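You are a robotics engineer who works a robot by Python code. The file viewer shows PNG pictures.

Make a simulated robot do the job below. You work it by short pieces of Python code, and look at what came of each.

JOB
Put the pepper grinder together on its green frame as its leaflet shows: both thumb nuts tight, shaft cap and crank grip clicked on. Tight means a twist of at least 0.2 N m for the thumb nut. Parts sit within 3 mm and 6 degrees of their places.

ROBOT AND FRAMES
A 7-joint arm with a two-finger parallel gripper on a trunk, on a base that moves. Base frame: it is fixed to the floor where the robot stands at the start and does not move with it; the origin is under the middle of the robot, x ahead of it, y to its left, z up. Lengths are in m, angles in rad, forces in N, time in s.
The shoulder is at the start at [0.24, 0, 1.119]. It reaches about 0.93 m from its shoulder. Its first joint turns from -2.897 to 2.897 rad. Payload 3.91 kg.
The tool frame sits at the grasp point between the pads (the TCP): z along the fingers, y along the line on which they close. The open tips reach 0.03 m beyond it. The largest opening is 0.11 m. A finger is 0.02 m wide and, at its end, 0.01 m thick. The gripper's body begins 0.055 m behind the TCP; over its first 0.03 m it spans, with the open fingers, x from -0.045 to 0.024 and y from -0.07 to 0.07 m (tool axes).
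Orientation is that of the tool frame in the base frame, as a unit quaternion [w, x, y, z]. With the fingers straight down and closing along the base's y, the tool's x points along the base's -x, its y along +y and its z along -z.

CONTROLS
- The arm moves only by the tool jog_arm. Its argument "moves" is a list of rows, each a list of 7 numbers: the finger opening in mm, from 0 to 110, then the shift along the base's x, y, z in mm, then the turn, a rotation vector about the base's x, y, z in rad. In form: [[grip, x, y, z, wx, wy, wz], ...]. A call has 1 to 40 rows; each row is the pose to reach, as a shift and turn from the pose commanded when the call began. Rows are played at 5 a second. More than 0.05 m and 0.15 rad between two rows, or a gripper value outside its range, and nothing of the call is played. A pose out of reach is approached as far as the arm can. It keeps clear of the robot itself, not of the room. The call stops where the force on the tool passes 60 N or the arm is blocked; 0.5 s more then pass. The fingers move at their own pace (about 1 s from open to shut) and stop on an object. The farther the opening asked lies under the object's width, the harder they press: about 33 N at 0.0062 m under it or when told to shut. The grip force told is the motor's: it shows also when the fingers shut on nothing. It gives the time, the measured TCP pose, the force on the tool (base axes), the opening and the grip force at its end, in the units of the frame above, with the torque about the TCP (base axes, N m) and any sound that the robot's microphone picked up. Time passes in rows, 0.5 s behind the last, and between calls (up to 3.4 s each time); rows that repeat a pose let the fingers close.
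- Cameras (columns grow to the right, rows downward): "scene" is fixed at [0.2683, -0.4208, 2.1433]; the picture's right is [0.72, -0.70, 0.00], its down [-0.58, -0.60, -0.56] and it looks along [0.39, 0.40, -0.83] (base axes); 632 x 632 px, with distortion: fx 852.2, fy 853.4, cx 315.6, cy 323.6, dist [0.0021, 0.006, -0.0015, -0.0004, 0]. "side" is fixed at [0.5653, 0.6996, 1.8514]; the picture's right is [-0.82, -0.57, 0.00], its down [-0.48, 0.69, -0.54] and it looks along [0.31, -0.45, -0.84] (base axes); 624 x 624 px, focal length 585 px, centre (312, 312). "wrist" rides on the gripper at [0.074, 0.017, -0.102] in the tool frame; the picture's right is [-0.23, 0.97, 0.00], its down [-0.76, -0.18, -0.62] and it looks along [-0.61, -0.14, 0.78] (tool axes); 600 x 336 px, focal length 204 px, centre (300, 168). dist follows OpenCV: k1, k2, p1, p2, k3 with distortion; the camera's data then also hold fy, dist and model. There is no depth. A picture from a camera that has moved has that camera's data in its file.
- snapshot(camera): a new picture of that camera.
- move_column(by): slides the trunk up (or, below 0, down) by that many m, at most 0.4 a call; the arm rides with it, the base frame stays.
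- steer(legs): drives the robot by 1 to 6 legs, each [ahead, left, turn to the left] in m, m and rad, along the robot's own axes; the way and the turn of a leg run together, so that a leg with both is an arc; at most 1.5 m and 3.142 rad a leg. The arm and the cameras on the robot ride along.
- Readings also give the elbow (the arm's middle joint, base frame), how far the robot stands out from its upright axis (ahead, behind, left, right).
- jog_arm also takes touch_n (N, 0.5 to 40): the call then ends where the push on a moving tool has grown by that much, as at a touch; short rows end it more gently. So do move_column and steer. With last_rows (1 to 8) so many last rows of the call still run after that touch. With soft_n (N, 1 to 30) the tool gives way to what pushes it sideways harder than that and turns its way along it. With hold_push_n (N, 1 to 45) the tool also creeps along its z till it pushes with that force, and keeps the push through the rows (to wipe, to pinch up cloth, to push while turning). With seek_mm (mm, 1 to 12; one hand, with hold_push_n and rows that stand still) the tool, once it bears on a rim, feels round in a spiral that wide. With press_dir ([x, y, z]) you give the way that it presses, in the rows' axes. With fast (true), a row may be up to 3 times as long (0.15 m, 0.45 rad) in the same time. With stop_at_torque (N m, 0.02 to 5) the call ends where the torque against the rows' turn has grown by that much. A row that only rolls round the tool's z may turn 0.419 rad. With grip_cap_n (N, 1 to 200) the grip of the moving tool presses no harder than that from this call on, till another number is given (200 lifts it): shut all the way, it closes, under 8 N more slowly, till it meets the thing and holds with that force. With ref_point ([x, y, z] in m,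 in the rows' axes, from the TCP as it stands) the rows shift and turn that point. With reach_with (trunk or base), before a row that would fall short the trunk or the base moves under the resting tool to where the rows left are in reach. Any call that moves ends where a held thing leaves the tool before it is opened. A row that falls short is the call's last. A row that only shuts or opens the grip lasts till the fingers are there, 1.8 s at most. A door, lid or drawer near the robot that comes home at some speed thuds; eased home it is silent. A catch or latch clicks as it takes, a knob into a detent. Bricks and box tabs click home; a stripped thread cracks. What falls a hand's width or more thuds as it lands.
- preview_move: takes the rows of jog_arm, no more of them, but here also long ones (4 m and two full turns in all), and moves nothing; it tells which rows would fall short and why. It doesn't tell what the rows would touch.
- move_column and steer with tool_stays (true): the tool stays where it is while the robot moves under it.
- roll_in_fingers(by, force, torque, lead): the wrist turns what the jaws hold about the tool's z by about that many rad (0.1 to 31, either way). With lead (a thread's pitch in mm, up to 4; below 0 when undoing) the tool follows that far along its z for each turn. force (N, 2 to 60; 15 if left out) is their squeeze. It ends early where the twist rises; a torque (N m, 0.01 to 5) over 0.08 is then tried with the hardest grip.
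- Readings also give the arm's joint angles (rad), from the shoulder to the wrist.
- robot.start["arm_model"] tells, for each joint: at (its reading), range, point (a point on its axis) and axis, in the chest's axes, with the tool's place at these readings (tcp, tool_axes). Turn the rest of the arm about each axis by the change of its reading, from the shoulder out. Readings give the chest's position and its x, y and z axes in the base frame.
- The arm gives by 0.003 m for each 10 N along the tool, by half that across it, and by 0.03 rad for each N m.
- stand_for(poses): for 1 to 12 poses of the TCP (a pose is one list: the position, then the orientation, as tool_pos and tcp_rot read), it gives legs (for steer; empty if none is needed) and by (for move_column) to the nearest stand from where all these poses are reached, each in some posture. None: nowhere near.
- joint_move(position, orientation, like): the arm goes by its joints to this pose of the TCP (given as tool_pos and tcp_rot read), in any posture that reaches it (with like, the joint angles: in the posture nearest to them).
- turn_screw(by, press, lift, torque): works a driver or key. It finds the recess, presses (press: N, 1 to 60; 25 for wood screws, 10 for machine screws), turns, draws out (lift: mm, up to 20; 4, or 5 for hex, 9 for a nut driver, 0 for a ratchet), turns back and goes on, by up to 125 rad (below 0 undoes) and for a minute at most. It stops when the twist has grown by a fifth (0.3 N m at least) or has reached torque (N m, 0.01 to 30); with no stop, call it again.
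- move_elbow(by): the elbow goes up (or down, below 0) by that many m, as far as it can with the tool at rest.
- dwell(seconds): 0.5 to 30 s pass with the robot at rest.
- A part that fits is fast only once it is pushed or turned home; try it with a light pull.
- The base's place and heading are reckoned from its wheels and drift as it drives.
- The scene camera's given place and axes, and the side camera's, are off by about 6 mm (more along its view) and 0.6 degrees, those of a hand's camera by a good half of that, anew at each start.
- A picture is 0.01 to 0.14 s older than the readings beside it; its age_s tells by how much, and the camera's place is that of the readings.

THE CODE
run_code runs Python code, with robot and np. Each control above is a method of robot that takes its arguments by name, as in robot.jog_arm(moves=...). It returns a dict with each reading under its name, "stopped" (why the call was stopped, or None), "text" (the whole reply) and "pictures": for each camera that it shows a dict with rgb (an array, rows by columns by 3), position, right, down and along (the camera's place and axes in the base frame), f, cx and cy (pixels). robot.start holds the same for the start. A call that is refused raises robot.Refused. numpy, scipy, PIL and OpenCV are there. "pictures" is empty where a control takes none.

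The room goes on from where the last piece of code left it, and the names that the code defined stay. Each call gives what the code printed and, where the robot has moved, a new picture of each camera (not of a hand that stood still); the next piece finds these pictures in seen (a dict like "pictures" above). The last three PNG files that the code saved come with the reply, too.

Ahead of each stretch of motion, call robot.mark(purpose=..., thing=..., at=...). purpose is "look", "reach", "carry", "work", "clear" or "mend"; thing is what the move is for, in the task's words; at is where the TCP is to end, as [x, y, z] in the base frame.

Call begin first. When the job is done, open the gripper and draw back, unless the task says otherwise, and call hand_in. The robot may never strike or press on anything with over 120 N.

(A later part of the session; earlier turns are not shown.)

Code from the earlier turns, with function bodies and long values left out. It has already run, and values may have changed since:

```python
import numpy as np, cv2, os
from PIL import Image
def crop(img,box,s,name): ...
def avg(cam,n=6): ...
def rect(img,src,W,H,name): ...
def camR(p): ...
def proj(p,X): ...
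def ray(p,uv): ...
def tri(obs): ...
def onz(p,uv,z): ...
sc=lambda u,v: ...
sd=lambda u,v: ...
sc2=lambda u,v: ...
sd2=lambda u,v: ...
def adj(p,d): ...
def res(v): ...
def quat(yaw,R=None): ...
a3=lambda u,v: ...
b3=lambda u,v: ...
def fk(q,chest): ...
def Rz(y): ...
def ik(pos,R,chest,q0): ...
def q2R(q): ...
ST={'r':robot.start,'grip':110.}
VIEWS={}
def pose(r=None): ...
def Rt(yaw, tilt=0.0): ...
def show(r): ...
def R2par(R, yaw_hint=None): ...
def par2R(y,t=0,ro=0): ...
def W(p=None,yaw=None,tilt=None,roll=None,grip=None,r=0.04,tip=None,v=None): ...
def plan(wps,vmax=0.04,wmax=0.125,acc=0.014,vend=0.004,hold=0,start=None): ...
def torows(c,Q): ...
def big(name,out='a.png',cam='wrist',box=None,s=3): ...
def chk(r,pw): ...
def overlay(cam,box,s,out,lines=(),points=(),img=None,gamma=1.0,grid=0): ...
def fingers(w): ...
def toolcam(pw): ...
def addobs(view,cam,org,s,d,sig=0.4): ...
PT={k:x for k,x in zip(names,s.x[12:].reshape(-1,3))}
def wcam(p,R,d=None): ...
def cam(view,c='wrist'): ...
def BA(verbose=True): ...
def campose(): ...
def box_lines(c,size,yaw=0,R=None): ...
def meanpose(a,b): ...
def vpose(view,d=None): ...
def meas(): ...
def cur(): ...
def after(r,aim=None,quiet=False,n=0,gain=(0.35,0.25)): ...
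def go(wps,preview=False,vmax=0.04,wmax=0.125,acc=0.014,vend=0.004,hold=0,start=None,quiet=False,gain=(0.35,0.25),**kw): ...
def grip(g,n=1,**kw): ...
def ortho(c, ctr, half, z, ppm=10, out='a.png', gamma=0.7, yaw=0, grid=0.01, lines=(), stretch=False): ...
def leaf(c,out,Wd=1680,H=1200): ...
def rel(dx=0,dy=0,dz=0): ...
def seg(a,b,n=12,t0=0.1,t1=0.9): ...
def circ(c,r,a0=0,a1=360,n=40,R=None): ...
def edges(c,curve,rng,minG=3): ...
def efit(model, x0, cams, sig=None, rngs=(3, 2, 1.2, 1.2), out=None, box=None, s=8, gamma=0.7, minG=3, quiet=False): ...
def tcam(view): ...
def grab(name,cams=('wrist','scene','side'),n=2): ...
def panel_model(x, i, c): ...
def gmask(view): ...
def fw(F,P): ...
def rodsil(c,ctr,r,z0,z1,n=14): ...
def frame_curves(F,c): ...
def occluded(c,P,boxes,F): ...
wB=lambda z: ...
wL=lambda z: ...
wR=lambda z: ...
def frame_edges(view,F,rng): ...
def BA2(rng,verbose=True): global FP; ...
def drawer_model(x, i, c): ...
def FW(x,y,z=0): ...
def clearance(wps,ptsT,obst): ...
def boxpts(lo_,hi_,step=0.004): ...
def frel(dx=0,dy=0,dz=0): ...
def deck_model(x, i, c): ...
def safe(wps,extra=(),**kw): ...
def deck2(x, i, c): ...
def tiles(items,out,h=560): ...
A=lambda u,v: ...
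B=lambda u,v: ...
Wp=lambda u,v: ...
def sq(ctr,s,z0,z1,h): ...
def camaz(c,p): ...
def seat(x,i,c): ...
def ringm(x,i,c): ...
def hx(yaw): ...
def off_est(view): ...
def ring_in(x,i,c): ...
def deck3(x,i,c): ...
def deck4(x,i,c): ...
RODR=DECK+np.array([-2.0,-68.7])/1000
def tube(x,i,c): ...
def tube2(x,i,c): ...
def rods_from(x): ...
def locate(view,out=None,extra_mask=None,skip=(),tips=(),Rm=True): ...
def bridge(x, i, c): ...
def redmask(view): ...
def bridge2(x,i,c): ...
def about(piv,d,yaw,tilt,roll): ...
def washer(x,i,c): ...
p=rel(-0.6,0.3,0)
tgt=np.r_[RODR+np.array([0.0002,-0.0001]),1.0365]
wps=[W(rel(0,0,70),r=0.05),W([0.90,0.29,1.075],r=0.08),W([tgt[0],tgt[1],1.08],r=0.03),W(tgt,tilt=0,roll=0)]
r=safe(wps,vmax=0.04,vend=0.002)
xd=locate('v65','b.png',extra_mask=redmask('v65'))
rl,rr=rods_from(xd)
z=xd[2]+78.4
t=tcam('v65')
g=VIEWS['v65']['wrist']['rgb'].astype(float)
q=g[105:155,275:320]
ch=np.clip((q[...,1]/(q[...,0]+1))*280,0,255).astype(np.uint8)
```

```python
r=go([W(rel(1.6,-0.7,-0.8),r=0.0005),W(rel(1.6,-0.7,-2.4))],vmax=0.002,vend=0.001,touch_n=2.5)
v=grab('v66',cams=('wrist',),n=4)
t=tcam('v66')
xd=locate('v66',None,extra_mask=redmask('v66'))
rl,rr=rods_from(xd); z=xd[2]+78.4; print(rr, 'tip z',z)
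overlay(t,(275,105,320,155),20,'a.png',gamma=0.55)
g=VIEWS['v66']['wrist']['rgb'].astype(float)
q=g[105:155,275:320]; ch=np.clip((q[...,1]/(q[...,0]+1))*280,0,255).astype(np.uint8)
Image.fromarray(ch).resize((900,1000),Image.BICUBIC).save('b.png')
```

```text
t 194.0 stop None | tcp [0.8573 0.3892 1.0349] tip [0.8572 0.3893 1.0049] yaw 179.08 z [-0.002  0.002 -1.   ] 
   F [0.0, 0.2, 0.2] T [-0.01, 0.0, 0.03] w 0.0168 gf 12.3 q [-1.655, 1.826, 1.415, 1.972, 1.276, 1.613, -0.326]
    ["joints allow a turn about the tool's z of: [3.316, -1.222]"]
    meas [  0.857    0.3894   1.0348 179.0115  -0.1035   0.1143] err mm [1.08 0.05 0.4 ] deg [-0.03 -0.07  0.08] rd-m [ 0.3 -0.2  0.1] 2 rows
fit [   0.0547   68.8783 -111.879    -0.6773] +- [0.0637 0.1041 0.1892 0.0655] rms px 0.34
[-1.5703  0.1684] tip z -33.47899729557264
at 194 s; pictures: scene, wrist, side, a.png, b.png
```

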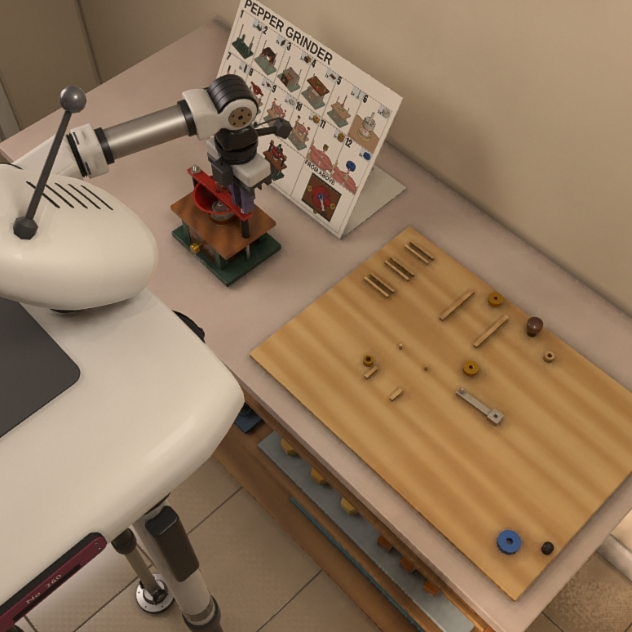

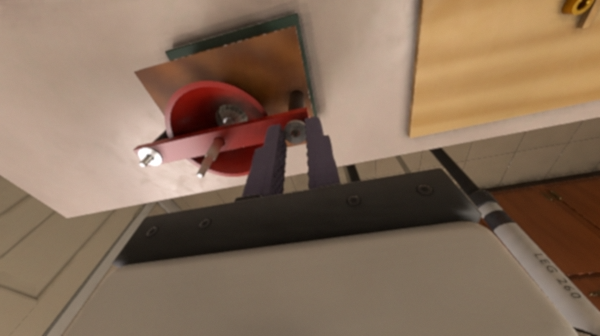

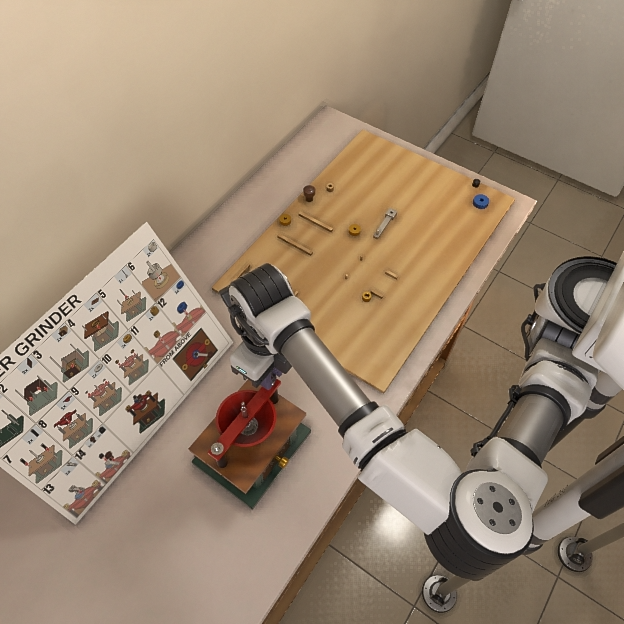

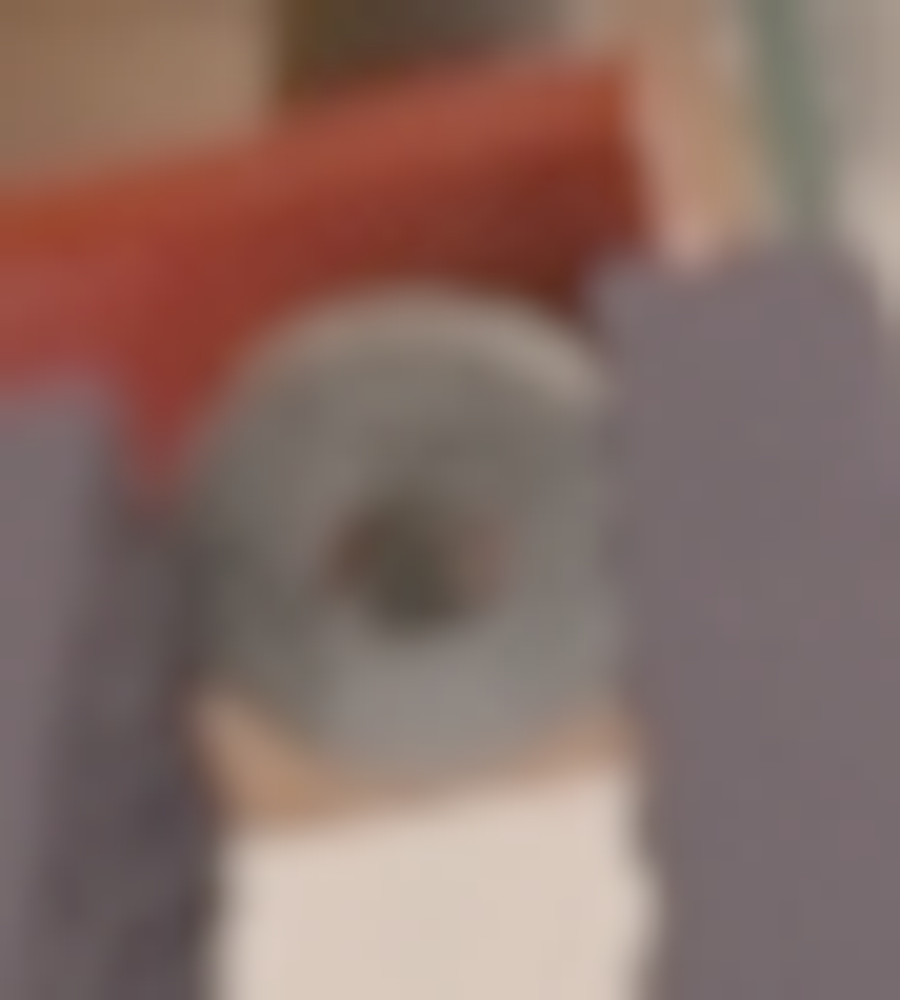

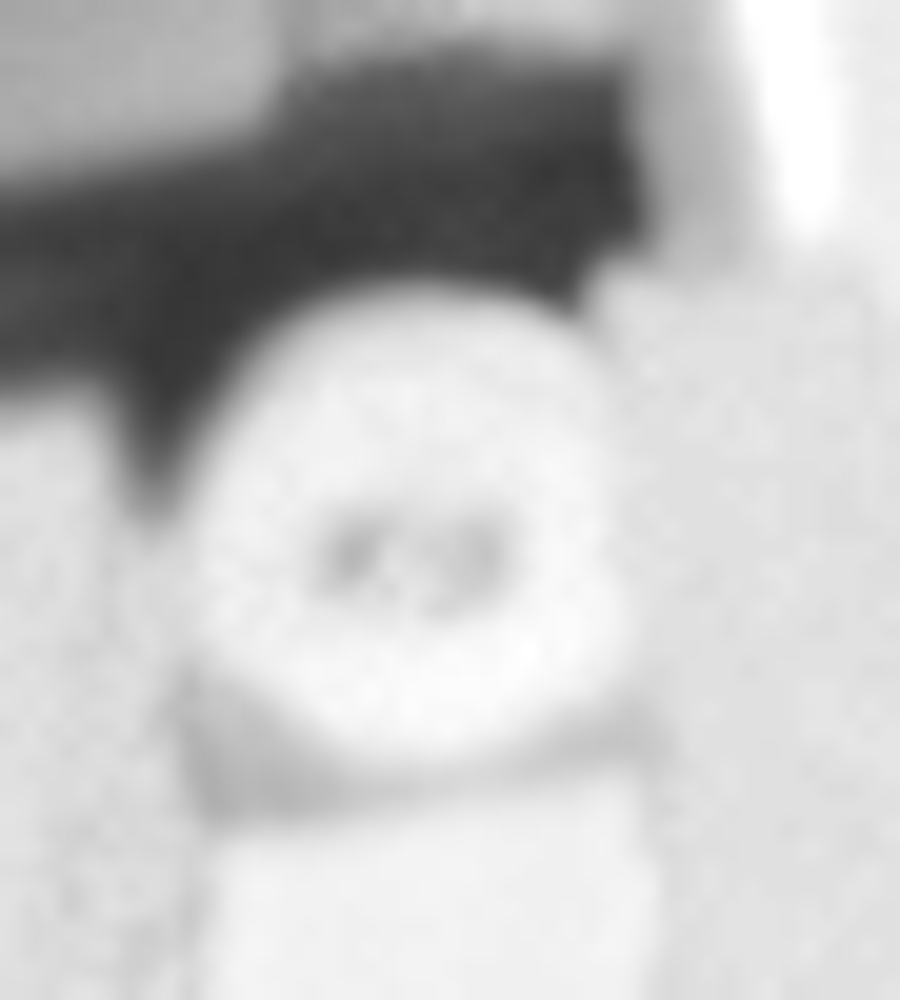

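```python
r=go([W(rel(-0.6,0.2,-1.0),r=0.001,v=0.0015),W(rel(-0.6,0.2,-15.5))],vmax=0.003,vend=0.0015,touch_n=2.5)
v=grab('v67',cams=('wrist',),n=3)
t=tcam('v67')
xd=locate('v67',None,extra_mask=redmask('v67'))
rl,rr=rods_from(xd); z=xd[2]+78.4; print(rr, 'tip z',z,'bridge top',xd[2]+65.3)
overlay(t,(265,100,330,160),16,'b.png',gamma=0.7)
```

```text
t 195.1 stop stopped in row 3: the force on the tool changed by as much as was asked; the commanded pose now lies on the row's line, as far along as the tool got | tcp [0.8568 0.3892 1.0327] tip [0.8567 0.3893 1.0027] yaw 179.08 z [-0.002  0.002 -1.   ] 
   F [0.6, 0.7, 0.4] T [-0.01, -0.01, -0.01] w 0.0168 gf 12.5 q [-1.655, 1.824, 1.419, 1.974, 1.279, 1.611, -0.328]
    ["joints allow a turn about the tool's z of: [3.316, -1.222]", "stopped in row 3: the force on the tool changed by as much as was asked; the commanded pose now lies on the row's line, as far along as the tool got"]
    meas [  0.8566   0.3892   1.0329 179.0401  -0.1309   0.0834] err mm [ 0.84 -0.36 13.84] deg [ 0.01 -0.08  0.03] rd-m [ 0.2  0.  -0.2] 6 rows
fit [  -0.0516   69.1044 -109.7581   -0.6264] +- [0.0623 0.0934 0.1788 0.0638] rms px 0.30
[-1.6156  0.3931] tip z -31.358108493533024 bridge top -44.45810849353303
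at 195 s; pictures: scene, wrist, side, b.png
```

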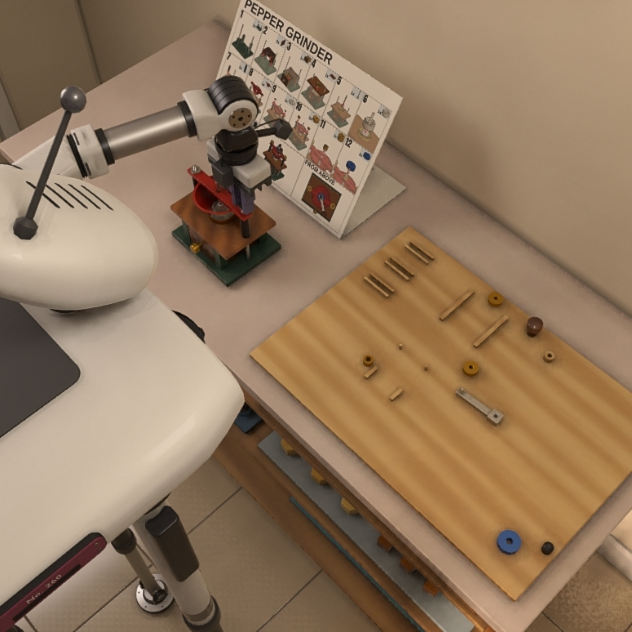

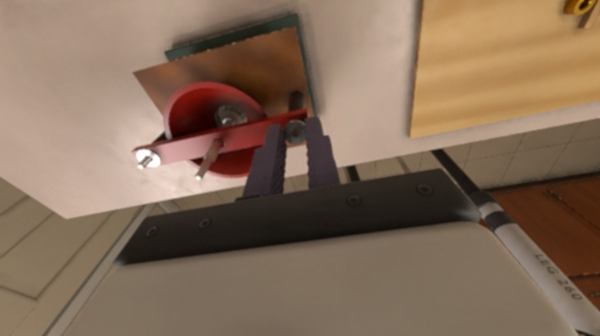

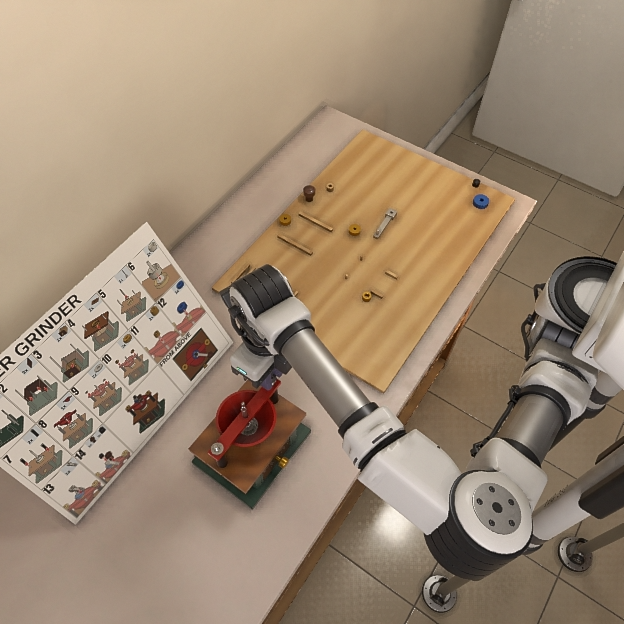

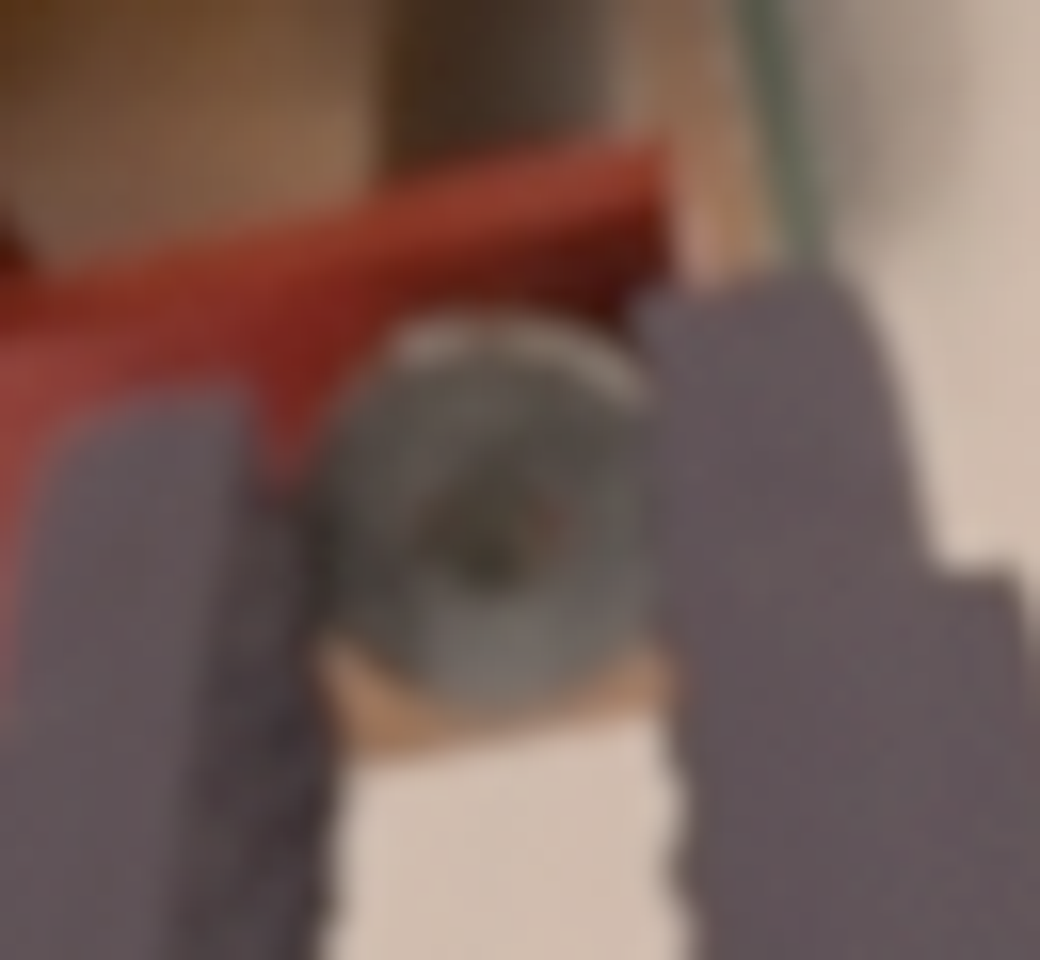

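```python
r=go([W(rel(-0.7,0.2,0.6),r=0.0003,v=0.001),W(rel(-1.3,0.35,0.3),r=0.0003,v=0.001),W(rel(-1.3,0.35,-2.0),r=0.001,v=0.001),W(rel(-1.3,0.35,-13.6))],vmax=0.003,vend=0.0015,touch_n=2.5)
v=grab('v68',cams=('wrist',),n=3)
t=tcam('v68')
xd=locate('v68',None,extra_mask=redmask('v68'))
rl,rr=rods_from(xd); z=xd[2]+78.4; print(rr, 'tip z',z,'bridge top',xd[2]+65.3)
overlay(t,(265,100,330,160),16,'b.png',gamma=0.7)
```

```text
t 197.6 stop stopped in row 8: the force on the tool changed by as much as was asked; the commanded pose now lies on the row's line, as far along as the tool got | tcp [0.855  0.3903 1.0205] tip [0.8549 0.3904 0.9905] yaw 179.08 z [-0.002  0.002 -1.   ] 
   F [0.8, 0.5, 0.4] T [0.01, -0.01, 0.01] w 0.0168 gf 12.5 q [-1.66, 1.808, 1.44, 1.99, 1.302, 1.593, -0.33]
    ["joints allow a turn about the tool's z of: [3.316, -1.396]", "stopped in row 8: the force on the tool changed by as much as was asked; the commanded pose now lies on the row's line, as far along as the tool got"]
    meas [  0.855    0.3897   1.0209 178.9954  -0.0692   0.0836] err mm [-0.33  0.11  1.62] deg [-0.04  0.06  0.  ] rd-m [ 0.   0.6 -0.4] 8 rows
fit [  1.6634  68.3489 -96.8353  -0.7183] +- [0.0561 0.0856 0.1597 0.0561] rms px 0.31
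[-0.0108 -0.3599] tip z -18.435299586734942 bridge top -31.53529958673495
at 198 s; pictures: scene, wrist, side, b.png
```

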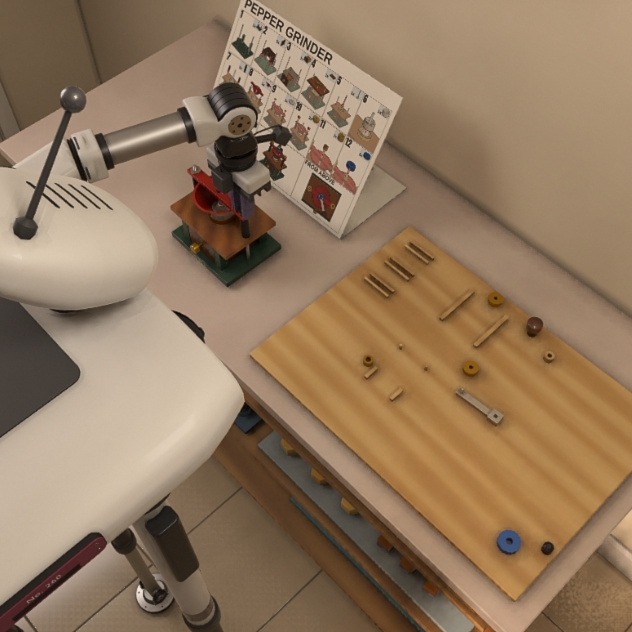

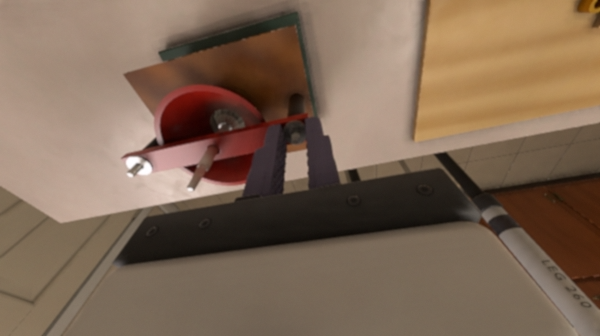

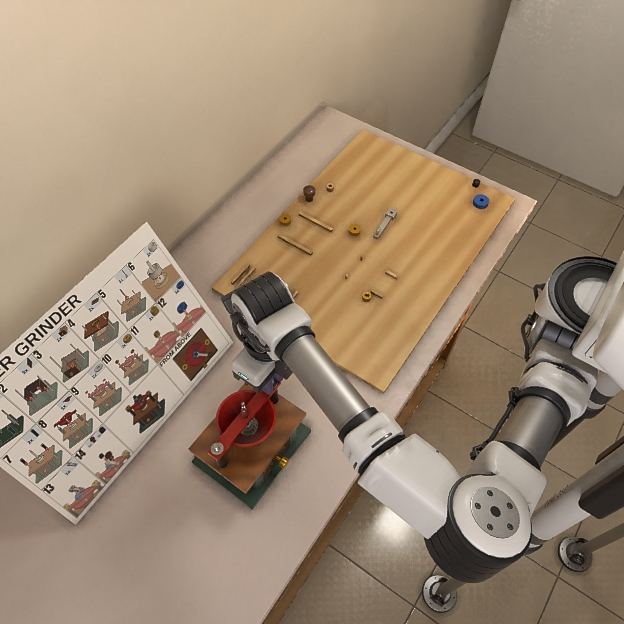

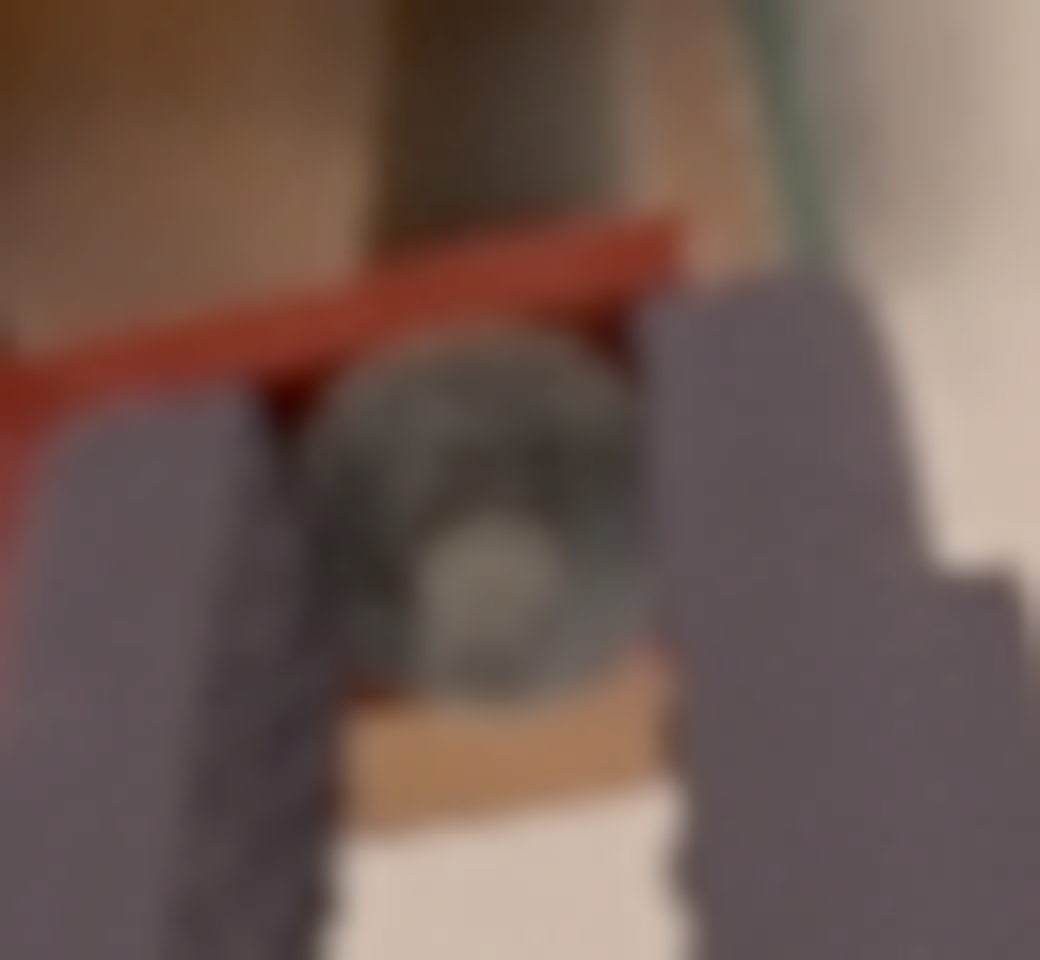

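```python
robot.mark(purpose='clear',thing='second washer',at=list(rel(0,0,50)))
r=go([W(rel(0,0,0.4),grip=26)],vmax=0.004) if False else grip(27,1)
n1=np.array(PT['nutA']); print(n1)
robot.mark(purpose='reach',thing='first thumb nut',at=[n1[0],n1[1],0.885])
c=cur()
wps=[W([c[0],c[1],1.085],r=0.035),W([0.885,0.27,1.085],grip=38,r=0.08),W([n1[0],n1[1],0.97],r=0.05),W([n1[0],n1[1],0.902],tilt=0,roll=0)]
r=safe(wps,vmax=0.04,vend=0.004)
v=grab('v69',n=4); print(r['elbow'])
t=tcam('v69')
overlay(t,(250,85,345,170),12,'a.png',gamma=0.8)
```

```text
t 198.3 stop None | tcp [0.855  0.3903 1.0205] tip [0.8549 0.3904 0.9905] yaw 179.08 z [-0.002  0.002 -1.   ] 
   F [0.1, -0.5, 0.0] T [0.01, 0.03, 0.02] w 0.027 gf 0.0 q [-1.66, 1.808, 1.442, 1.988, 1.302, 1.593, -0.33]
    ['mean force: [-0.25, 0.16, -0.08]', "joints allow a turn about the tool's z of: [3.316, -1.396]"]
    meas [  0.8549   0.3897   1.0208 178.9956  -0.0746   0.0826] err mm [-0.01  0.05 -0.04] deg [ 0.   -0.01 -0.  ] rd-m [ 0.1  0.6 -0.3] 0 rows
[ 0.9711 -0.0601  0.8629]
t 202.3 stop None | tcp [ 0.9707 -0.0599  0.9001] tip [ 0.9705 -0.06    0.8701] yaw 179.08 z [-0.006 -0.002 -1.   ] 
   F [-0.4, -1.0, 0.7] T [0.04, 0.01, 0.0] w 0.037 gf 0.0 q [-0.485, 1.754, 1.765, 1.78, 1.419, 1.347, -1.243]
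    ["joints allow a turn about the tool's z of: [4.189, -1.92]"]
    meas [  0.9711  -0.0603   0.9004 179.0467  -0.3329  -0.0646] err mm [ 0.01 -0.15 -1.59] deg [ 0.05 -0.33 -0.06] rd-m [-0.4  0.4 -0.3] 18 rows
[0.8295, 0.2671, 1.1788]
at 202 s; pictures: scene, wrist, side, a.png
```

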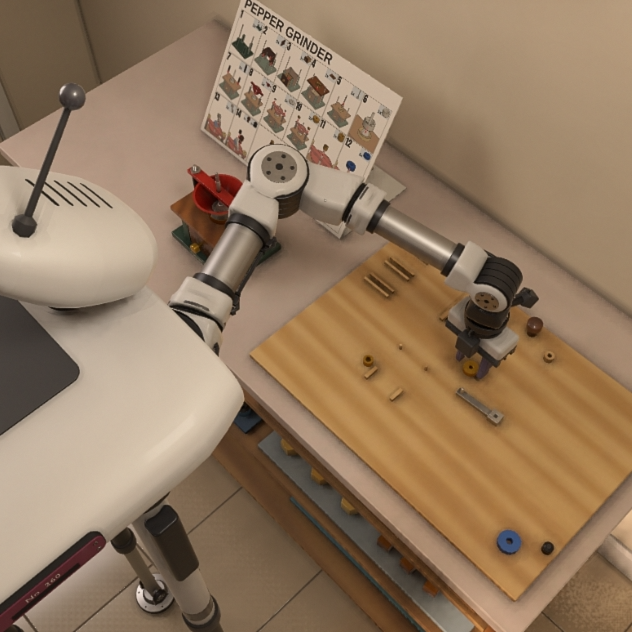

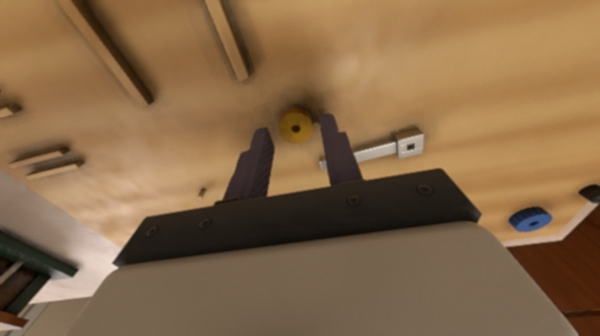

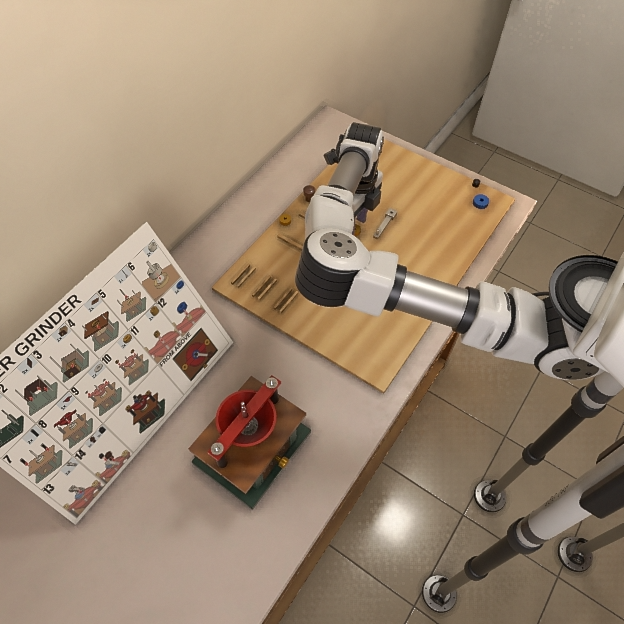

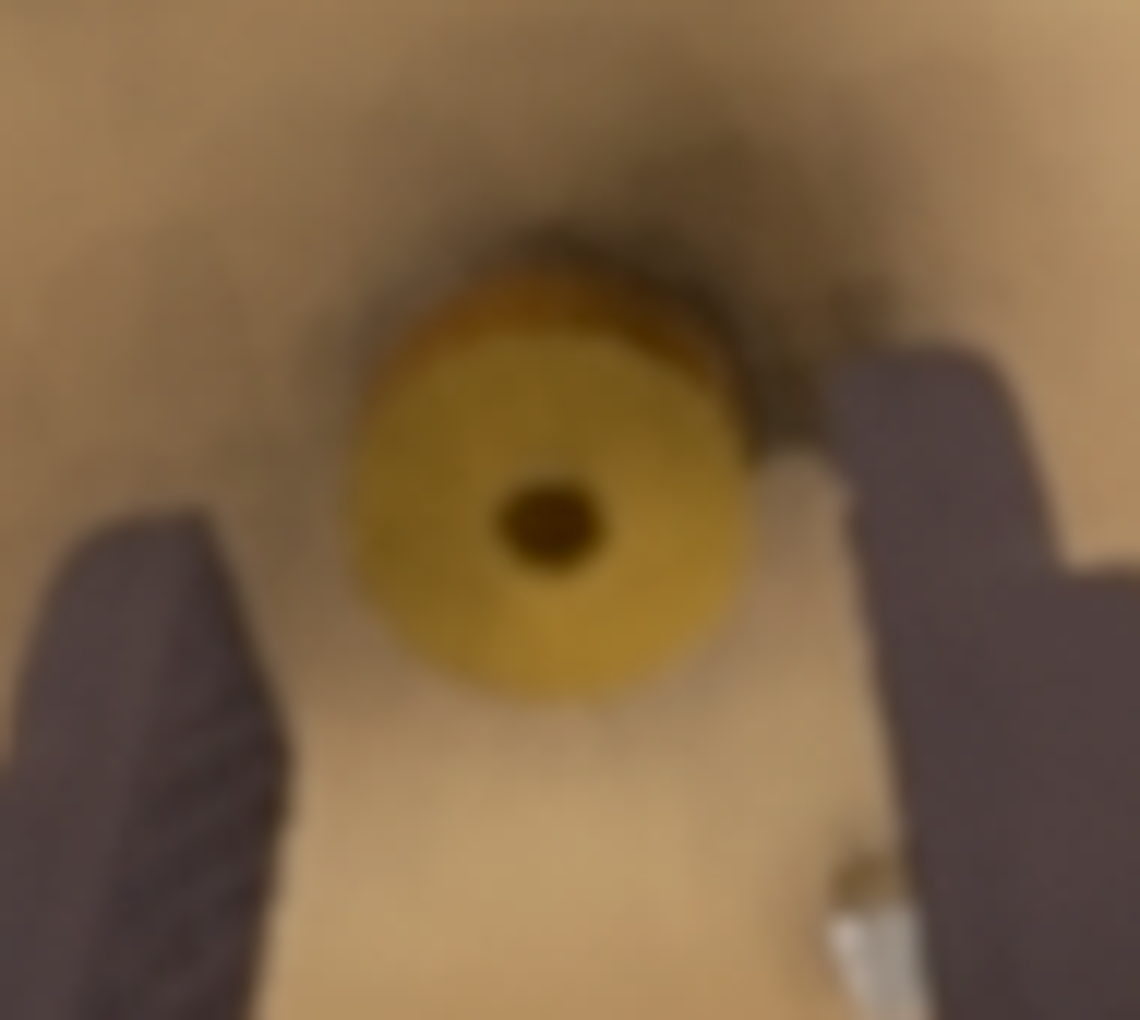

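```python
t=tcam('v69')
def nutm(x,i,c):
    o=x[:3]/1000; az=camaz(c,o)
    return [circ(o,x[3]/1000,n=48),circ(o,x[4]/1000,n=20),circ(o-[0,0,x[5]/1000],x[3]/1000,az-50,az+50,14)]
x=efit(nutm,[0,0,-38,12.8,3.3,11],[t],[2,2,0.5,1,1,2],rngs=(2,1.5,1),out='b.png',s=14)
cs=[cam('v69'),cam('v63'),cam('v64'),cam('v69','scene'),cam('v65','side')]
ims=[]
x0=np.r_[(vpose('v69')[0]*1000+x[:3]),x[3:]]
xx=efit(nutm,x0,cs[:1]+cs[1:2]+cs[3:],[2,2,2,1,1,2],rngs=(2,1.5,1),out='a.png',s=10)
overlay(cam('v63'),(545,85,600,145),16,'c.png',gamma=0.8)
```

```text
fit [ -0.4506   0.1237 -37.9798  13.3501   3.2147   9.2839] +- [0.2649 0.1063 0.4972 0.0877 0.0816 0.4794] rms px 0.21
fit [970.854  -60.3279 862.9942  13.2138   3.0807   9.7357] +- [0.0506 0.0573 0.0625 0.0443 0.0576 0.1165] rms px 0.21
at 202 s; pictures: b.png, a.png, c.png
```

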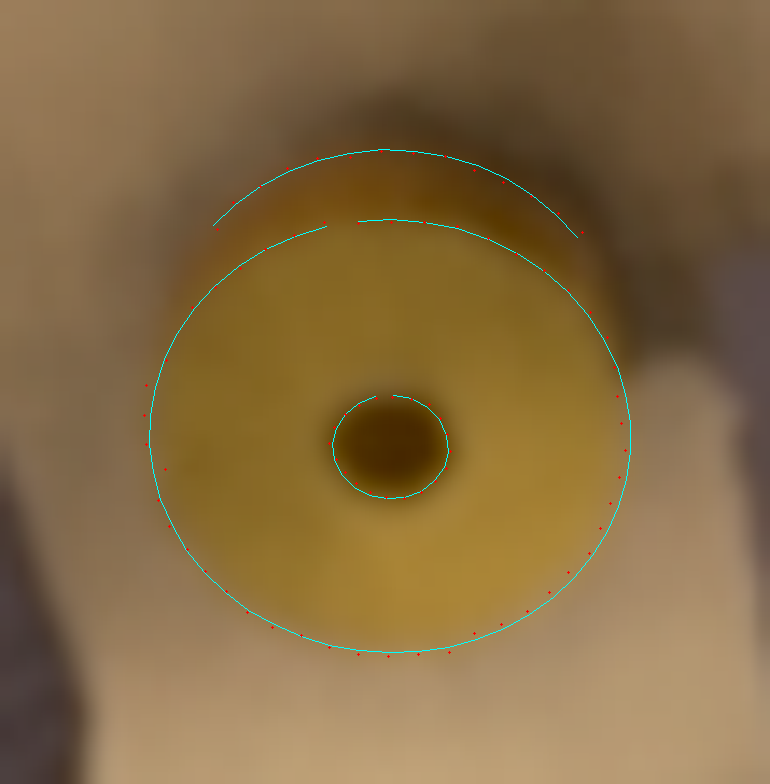

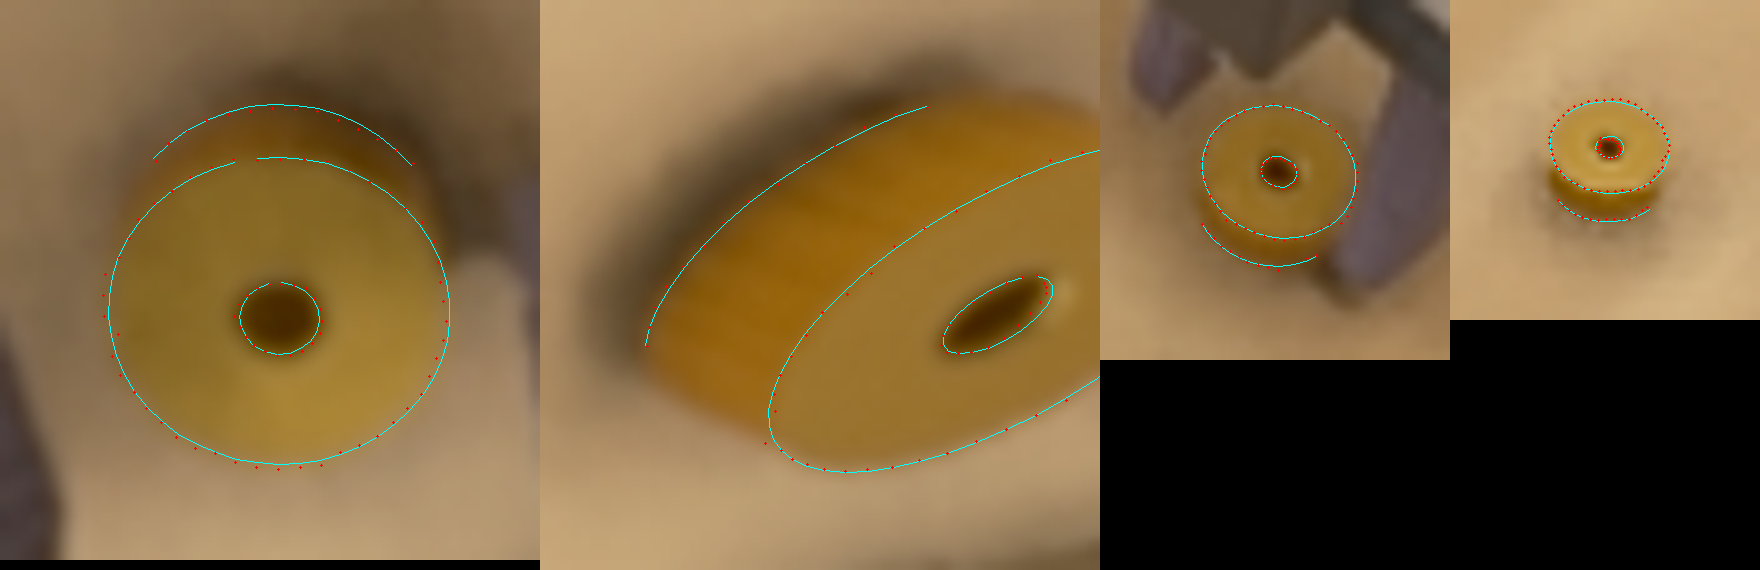

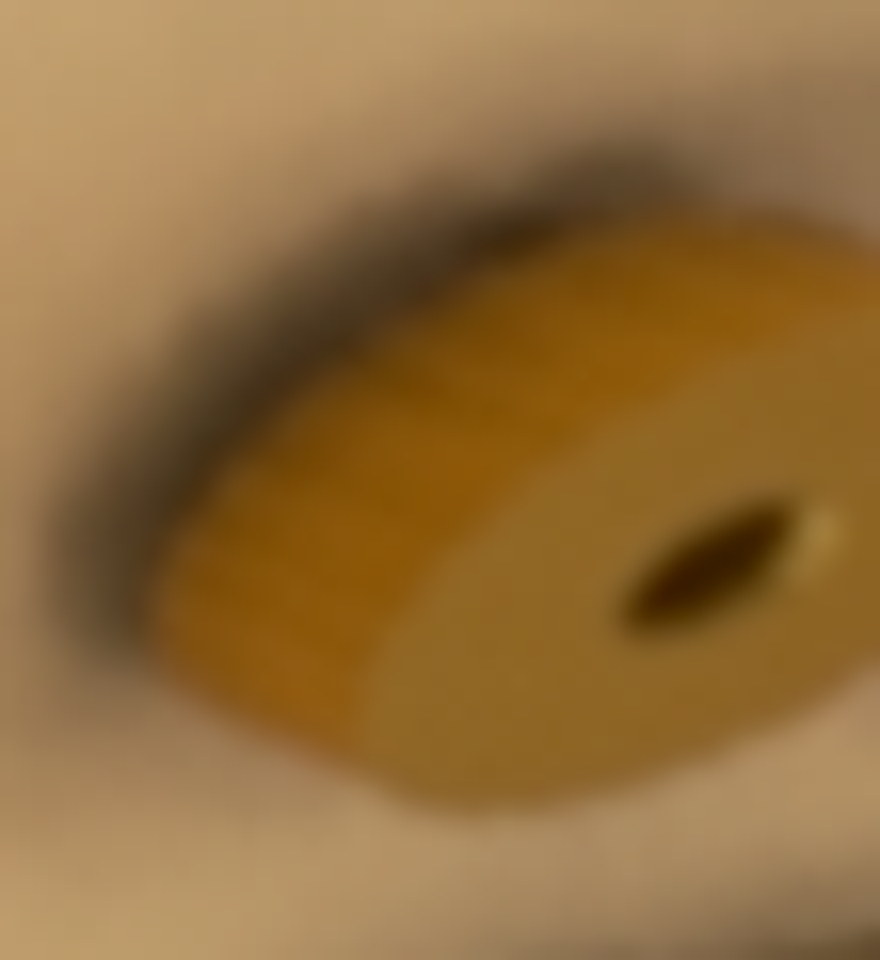

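```python
ST['est'][2]=0.9006; ST['est'][4]=-0.25
p=rel(-0.3,0.1,0)
r=go([W([p[0],p[1],0.8857],tilt=0,roll=0,grip=32)],vmax=0.006,vend=0.002,touch_n=4)
v=grab('v70',cams=('wrist',),n=2)
x=efit(nutm,[0,0,-23,13.2,3.2,9.7],[tcam('v70')],[2,2,1,.1,.3,1],rngs=(2,1.5,1))
if not r['stopped'] and abs(x[0])<0.8 and abs(x[1])<1:
    r=grip(0,1,grip_cap_n=200)
v=grab('v71',cams=('wrist',),n=3)
def nutg(x,i,c):
    o=x[:3]/1000; az=camaz(c,o)
    return [circ(o,x[3]/1000,az-50,az+50,14),circ(o,x[3]/1000,az+130,az+230,14),circ(o,x[4]/1000,n=20)]
xn=efit(nutg,x[:5],[tcam('v71')],[2,2,0.3,.1,.3],rngs=(2,1.5,1),out='a.png',s=14)
```

```text
t 203.6 stop None | tcp [ 0.971  -0.0599  0.8866] tip [ 0.971  -0.0599  0.8566] yaw 178.97 z [ 0. -0. -1.] 
   F [0.0, -0.5, -0.3] T [0.01, -0.03, 0.03] w 0.032 gf 0.0 q [-0.483, 1.738, 1.789, 1.784, 1.449, 1.325, -1.251]
    ["joints allow a turn about the tool's z of: [4.189, -1.92]"]
    meas [  0.9714  -0.0593   0.8865 178.9404   0.0453  -0.0011] err mm [0.54 0.77 0.79] deg [-0.07  0.05 -0.  ] rd-m [-0.4 -0.6  0.1] 3 rows
fit [ -0.0835  -1.034  -22.2362  13.2698   3.2286   9.76  ] +- [0.8121 0.234  1.4239 0.15   0.0897 0.4205] rms px 0.33
fit [ -0.1272  -1.0945 -22.2292  13.2775   3.2038] +- [0.1792 0.0982 0.2898 0.0613 0.0803] rms px 0.19
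at 204 s; pictures: scene, wrist, side, a.png
```

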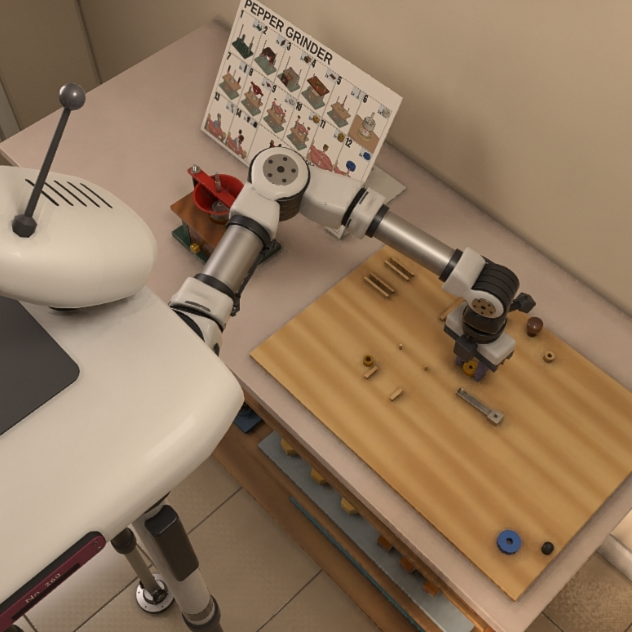

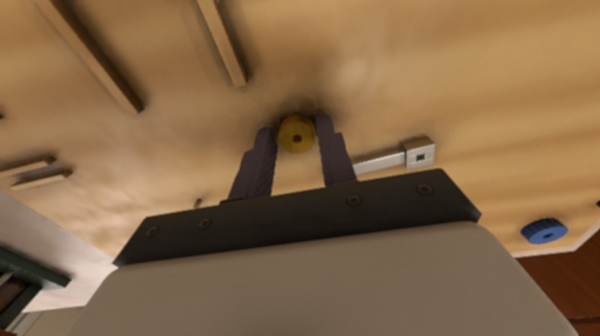

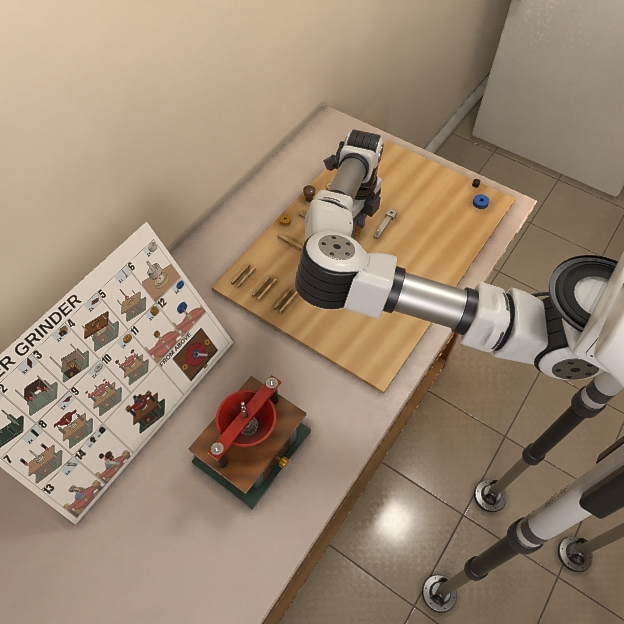

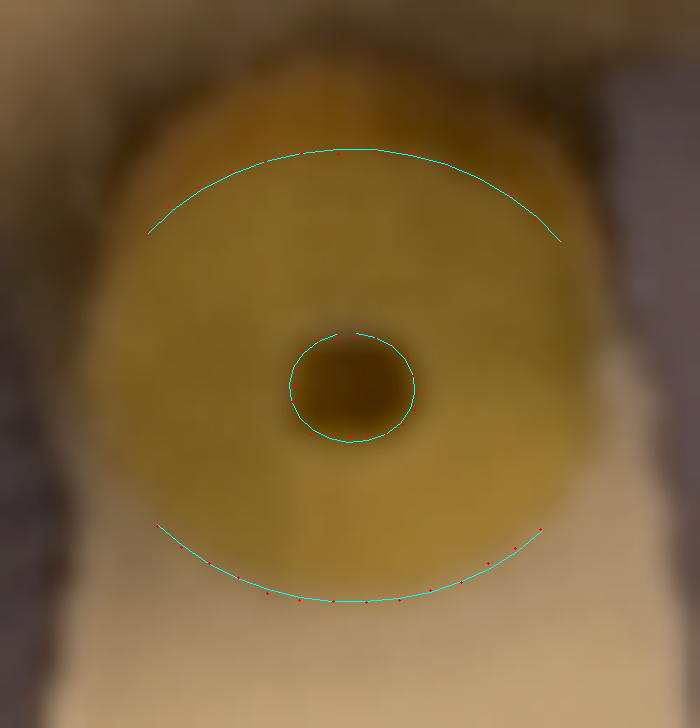

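```python
r=go([W(rel(0.2,-1.0,-0.3),grip=0)],vmax=0.004,hold=4,grip_cap_n=200)
v=grab('v72',cams=('wrist',),n=3)
xn=efit(nutg,[0.2,0,-22.8,13.2,3.2],[tcam('v72')],[2,2,0.3,.1,.3],rngs=(2,1.5,1),out='a.png',s=14)
```

```text
t 204.7 stop None | tcp [ 0.9711 -0.0602  0.8867] tip [ 0.9711 -0.0602  0.8567] yaw 178.97 z [ 0. -0. -1.] 
   F [-0.2, -0.4, 0.2] T [-0.04, -0.01, 0.02] w 0.0259 gf 33.0 q [-0.48, 1.738, 1.789, 1.782, 1.449, 1.325, -1.251]
    ['mean force: [-0.22, 0.01, 0.28]', "joints allow a turn about the tool's z of: [4.189, -1.92]"]
    meas [  0.9709  -0.0611   0.8863 178.95    -0.001   -0.0064] err mm [-0.33 -0.27  0.62] deg [-0.04 -0.01 -0.01] rd-m [0.2 0.9 0.4] 5 rows
fit [ -0.5191  -0.097  -22.7802  13.2124   3.2197] +- [0.1873 0.0922 0.294  0.0727 0.0634] rms px 0.17
at 205 s; pictures: scene, wrist, side, a.png
```

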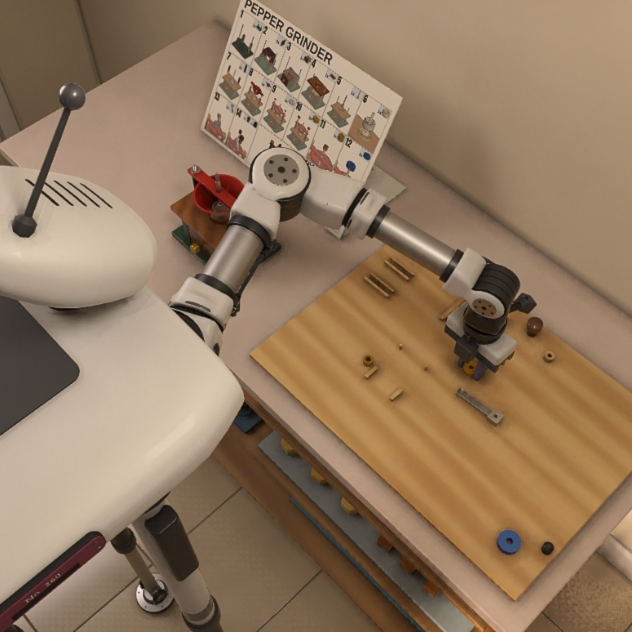

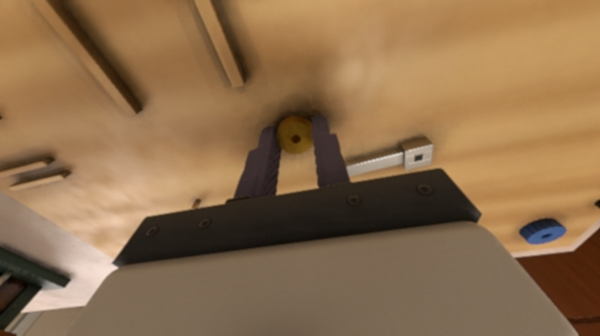

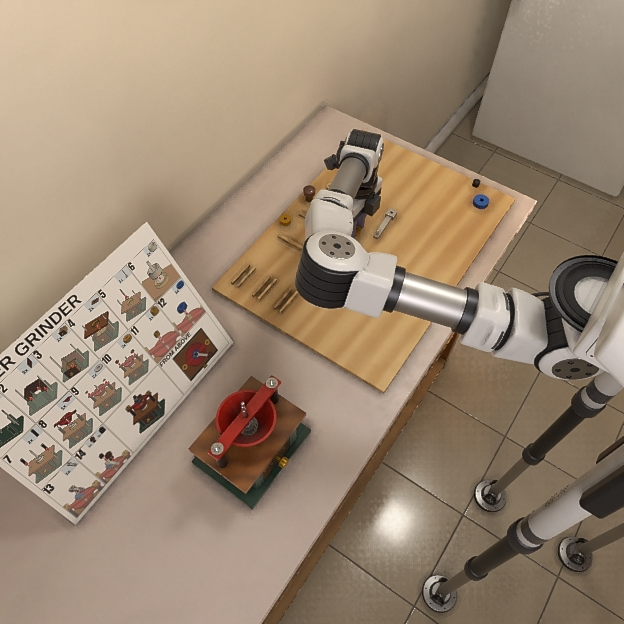

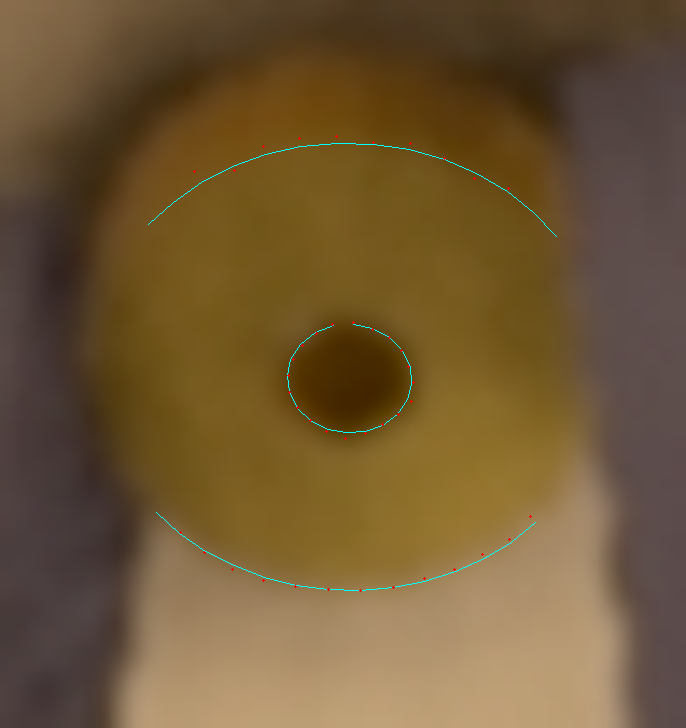

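```python
NOFF=np.array([-0.25,-0.1])
tgt=np.r_[RODR-NOFF/1000,1.0012+0.0373+0.032]
robot.mark(purpose='carry',thing='first thumb nut',at=[tgt[0],tgt[1],1.038])
wps=[W(rel(0,0,70),r=0.05),W([0.885,0.26,1.10],r=0.08),W([tgt[0],tgt[1],1.10],r=0.03),W(tgt,tilt=0,roll=0)]
r=safe(wps,vmax=0.04,vend=0.003)
v=grab('v73',n=4); print(r['elbow'])
t=tcam('v73')
xd=locate('v73','b.png',extra_mask=redmask('v73'))
rl,rr=rods_from(xd); z=xd[2]+78.4; print(rr, 'tip z',z)
overlay(t,(275,90,320,140),20,'a.png',lines=[circ(np.r_[rr,z]/1000,0.0021),circ(np.r_[rr,z-11.6]/1000,0.003),circ(np.r_[rr,z-11.6]/1000,0.0095)],gamma=0.7)
overlay(t,(275,90,320,140),20,'c.png',gamma=0.7)
```

```text
t 208.5 stop None | tcp [0.8551 0.3903 1.0695] tip [0.8551 0.3902 1.0395] yaw 178.97 z [-0.    -0.002 -1.   ] 
   F [-0.8, -0.2, -0.2] T [0.0, 0.02, -0.02] w 0.0259 gf 32.7 q [-1.644, 1.803, 1.312, 1.936, 1.258, 1.721, -0.33]
    ["joints allow a turn about the tool's z of: [3.316, -1.222]"]
    meas [  0.855    0.3909   1.0706 178.9091  -0.0053  -0.087 ] err mm [0.37 0.54 0.1 ] deg [-0.07 -0.01 -0.09] rd-m [ 0.1 -0.6 -1.1] 17 rows
[0.5094, 0.4779, 1.2107]
fit [   1.4982   68.0987 -147.7753   -0.761 ] +- [0.0675 0.1037 0.2278 0.0694] rms px 0.32
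[-0.2272 -0.6087] tip z -69.37527857847351
at 209 s; pictures: scene, wrist, side, b.png, a.png, c.png
```

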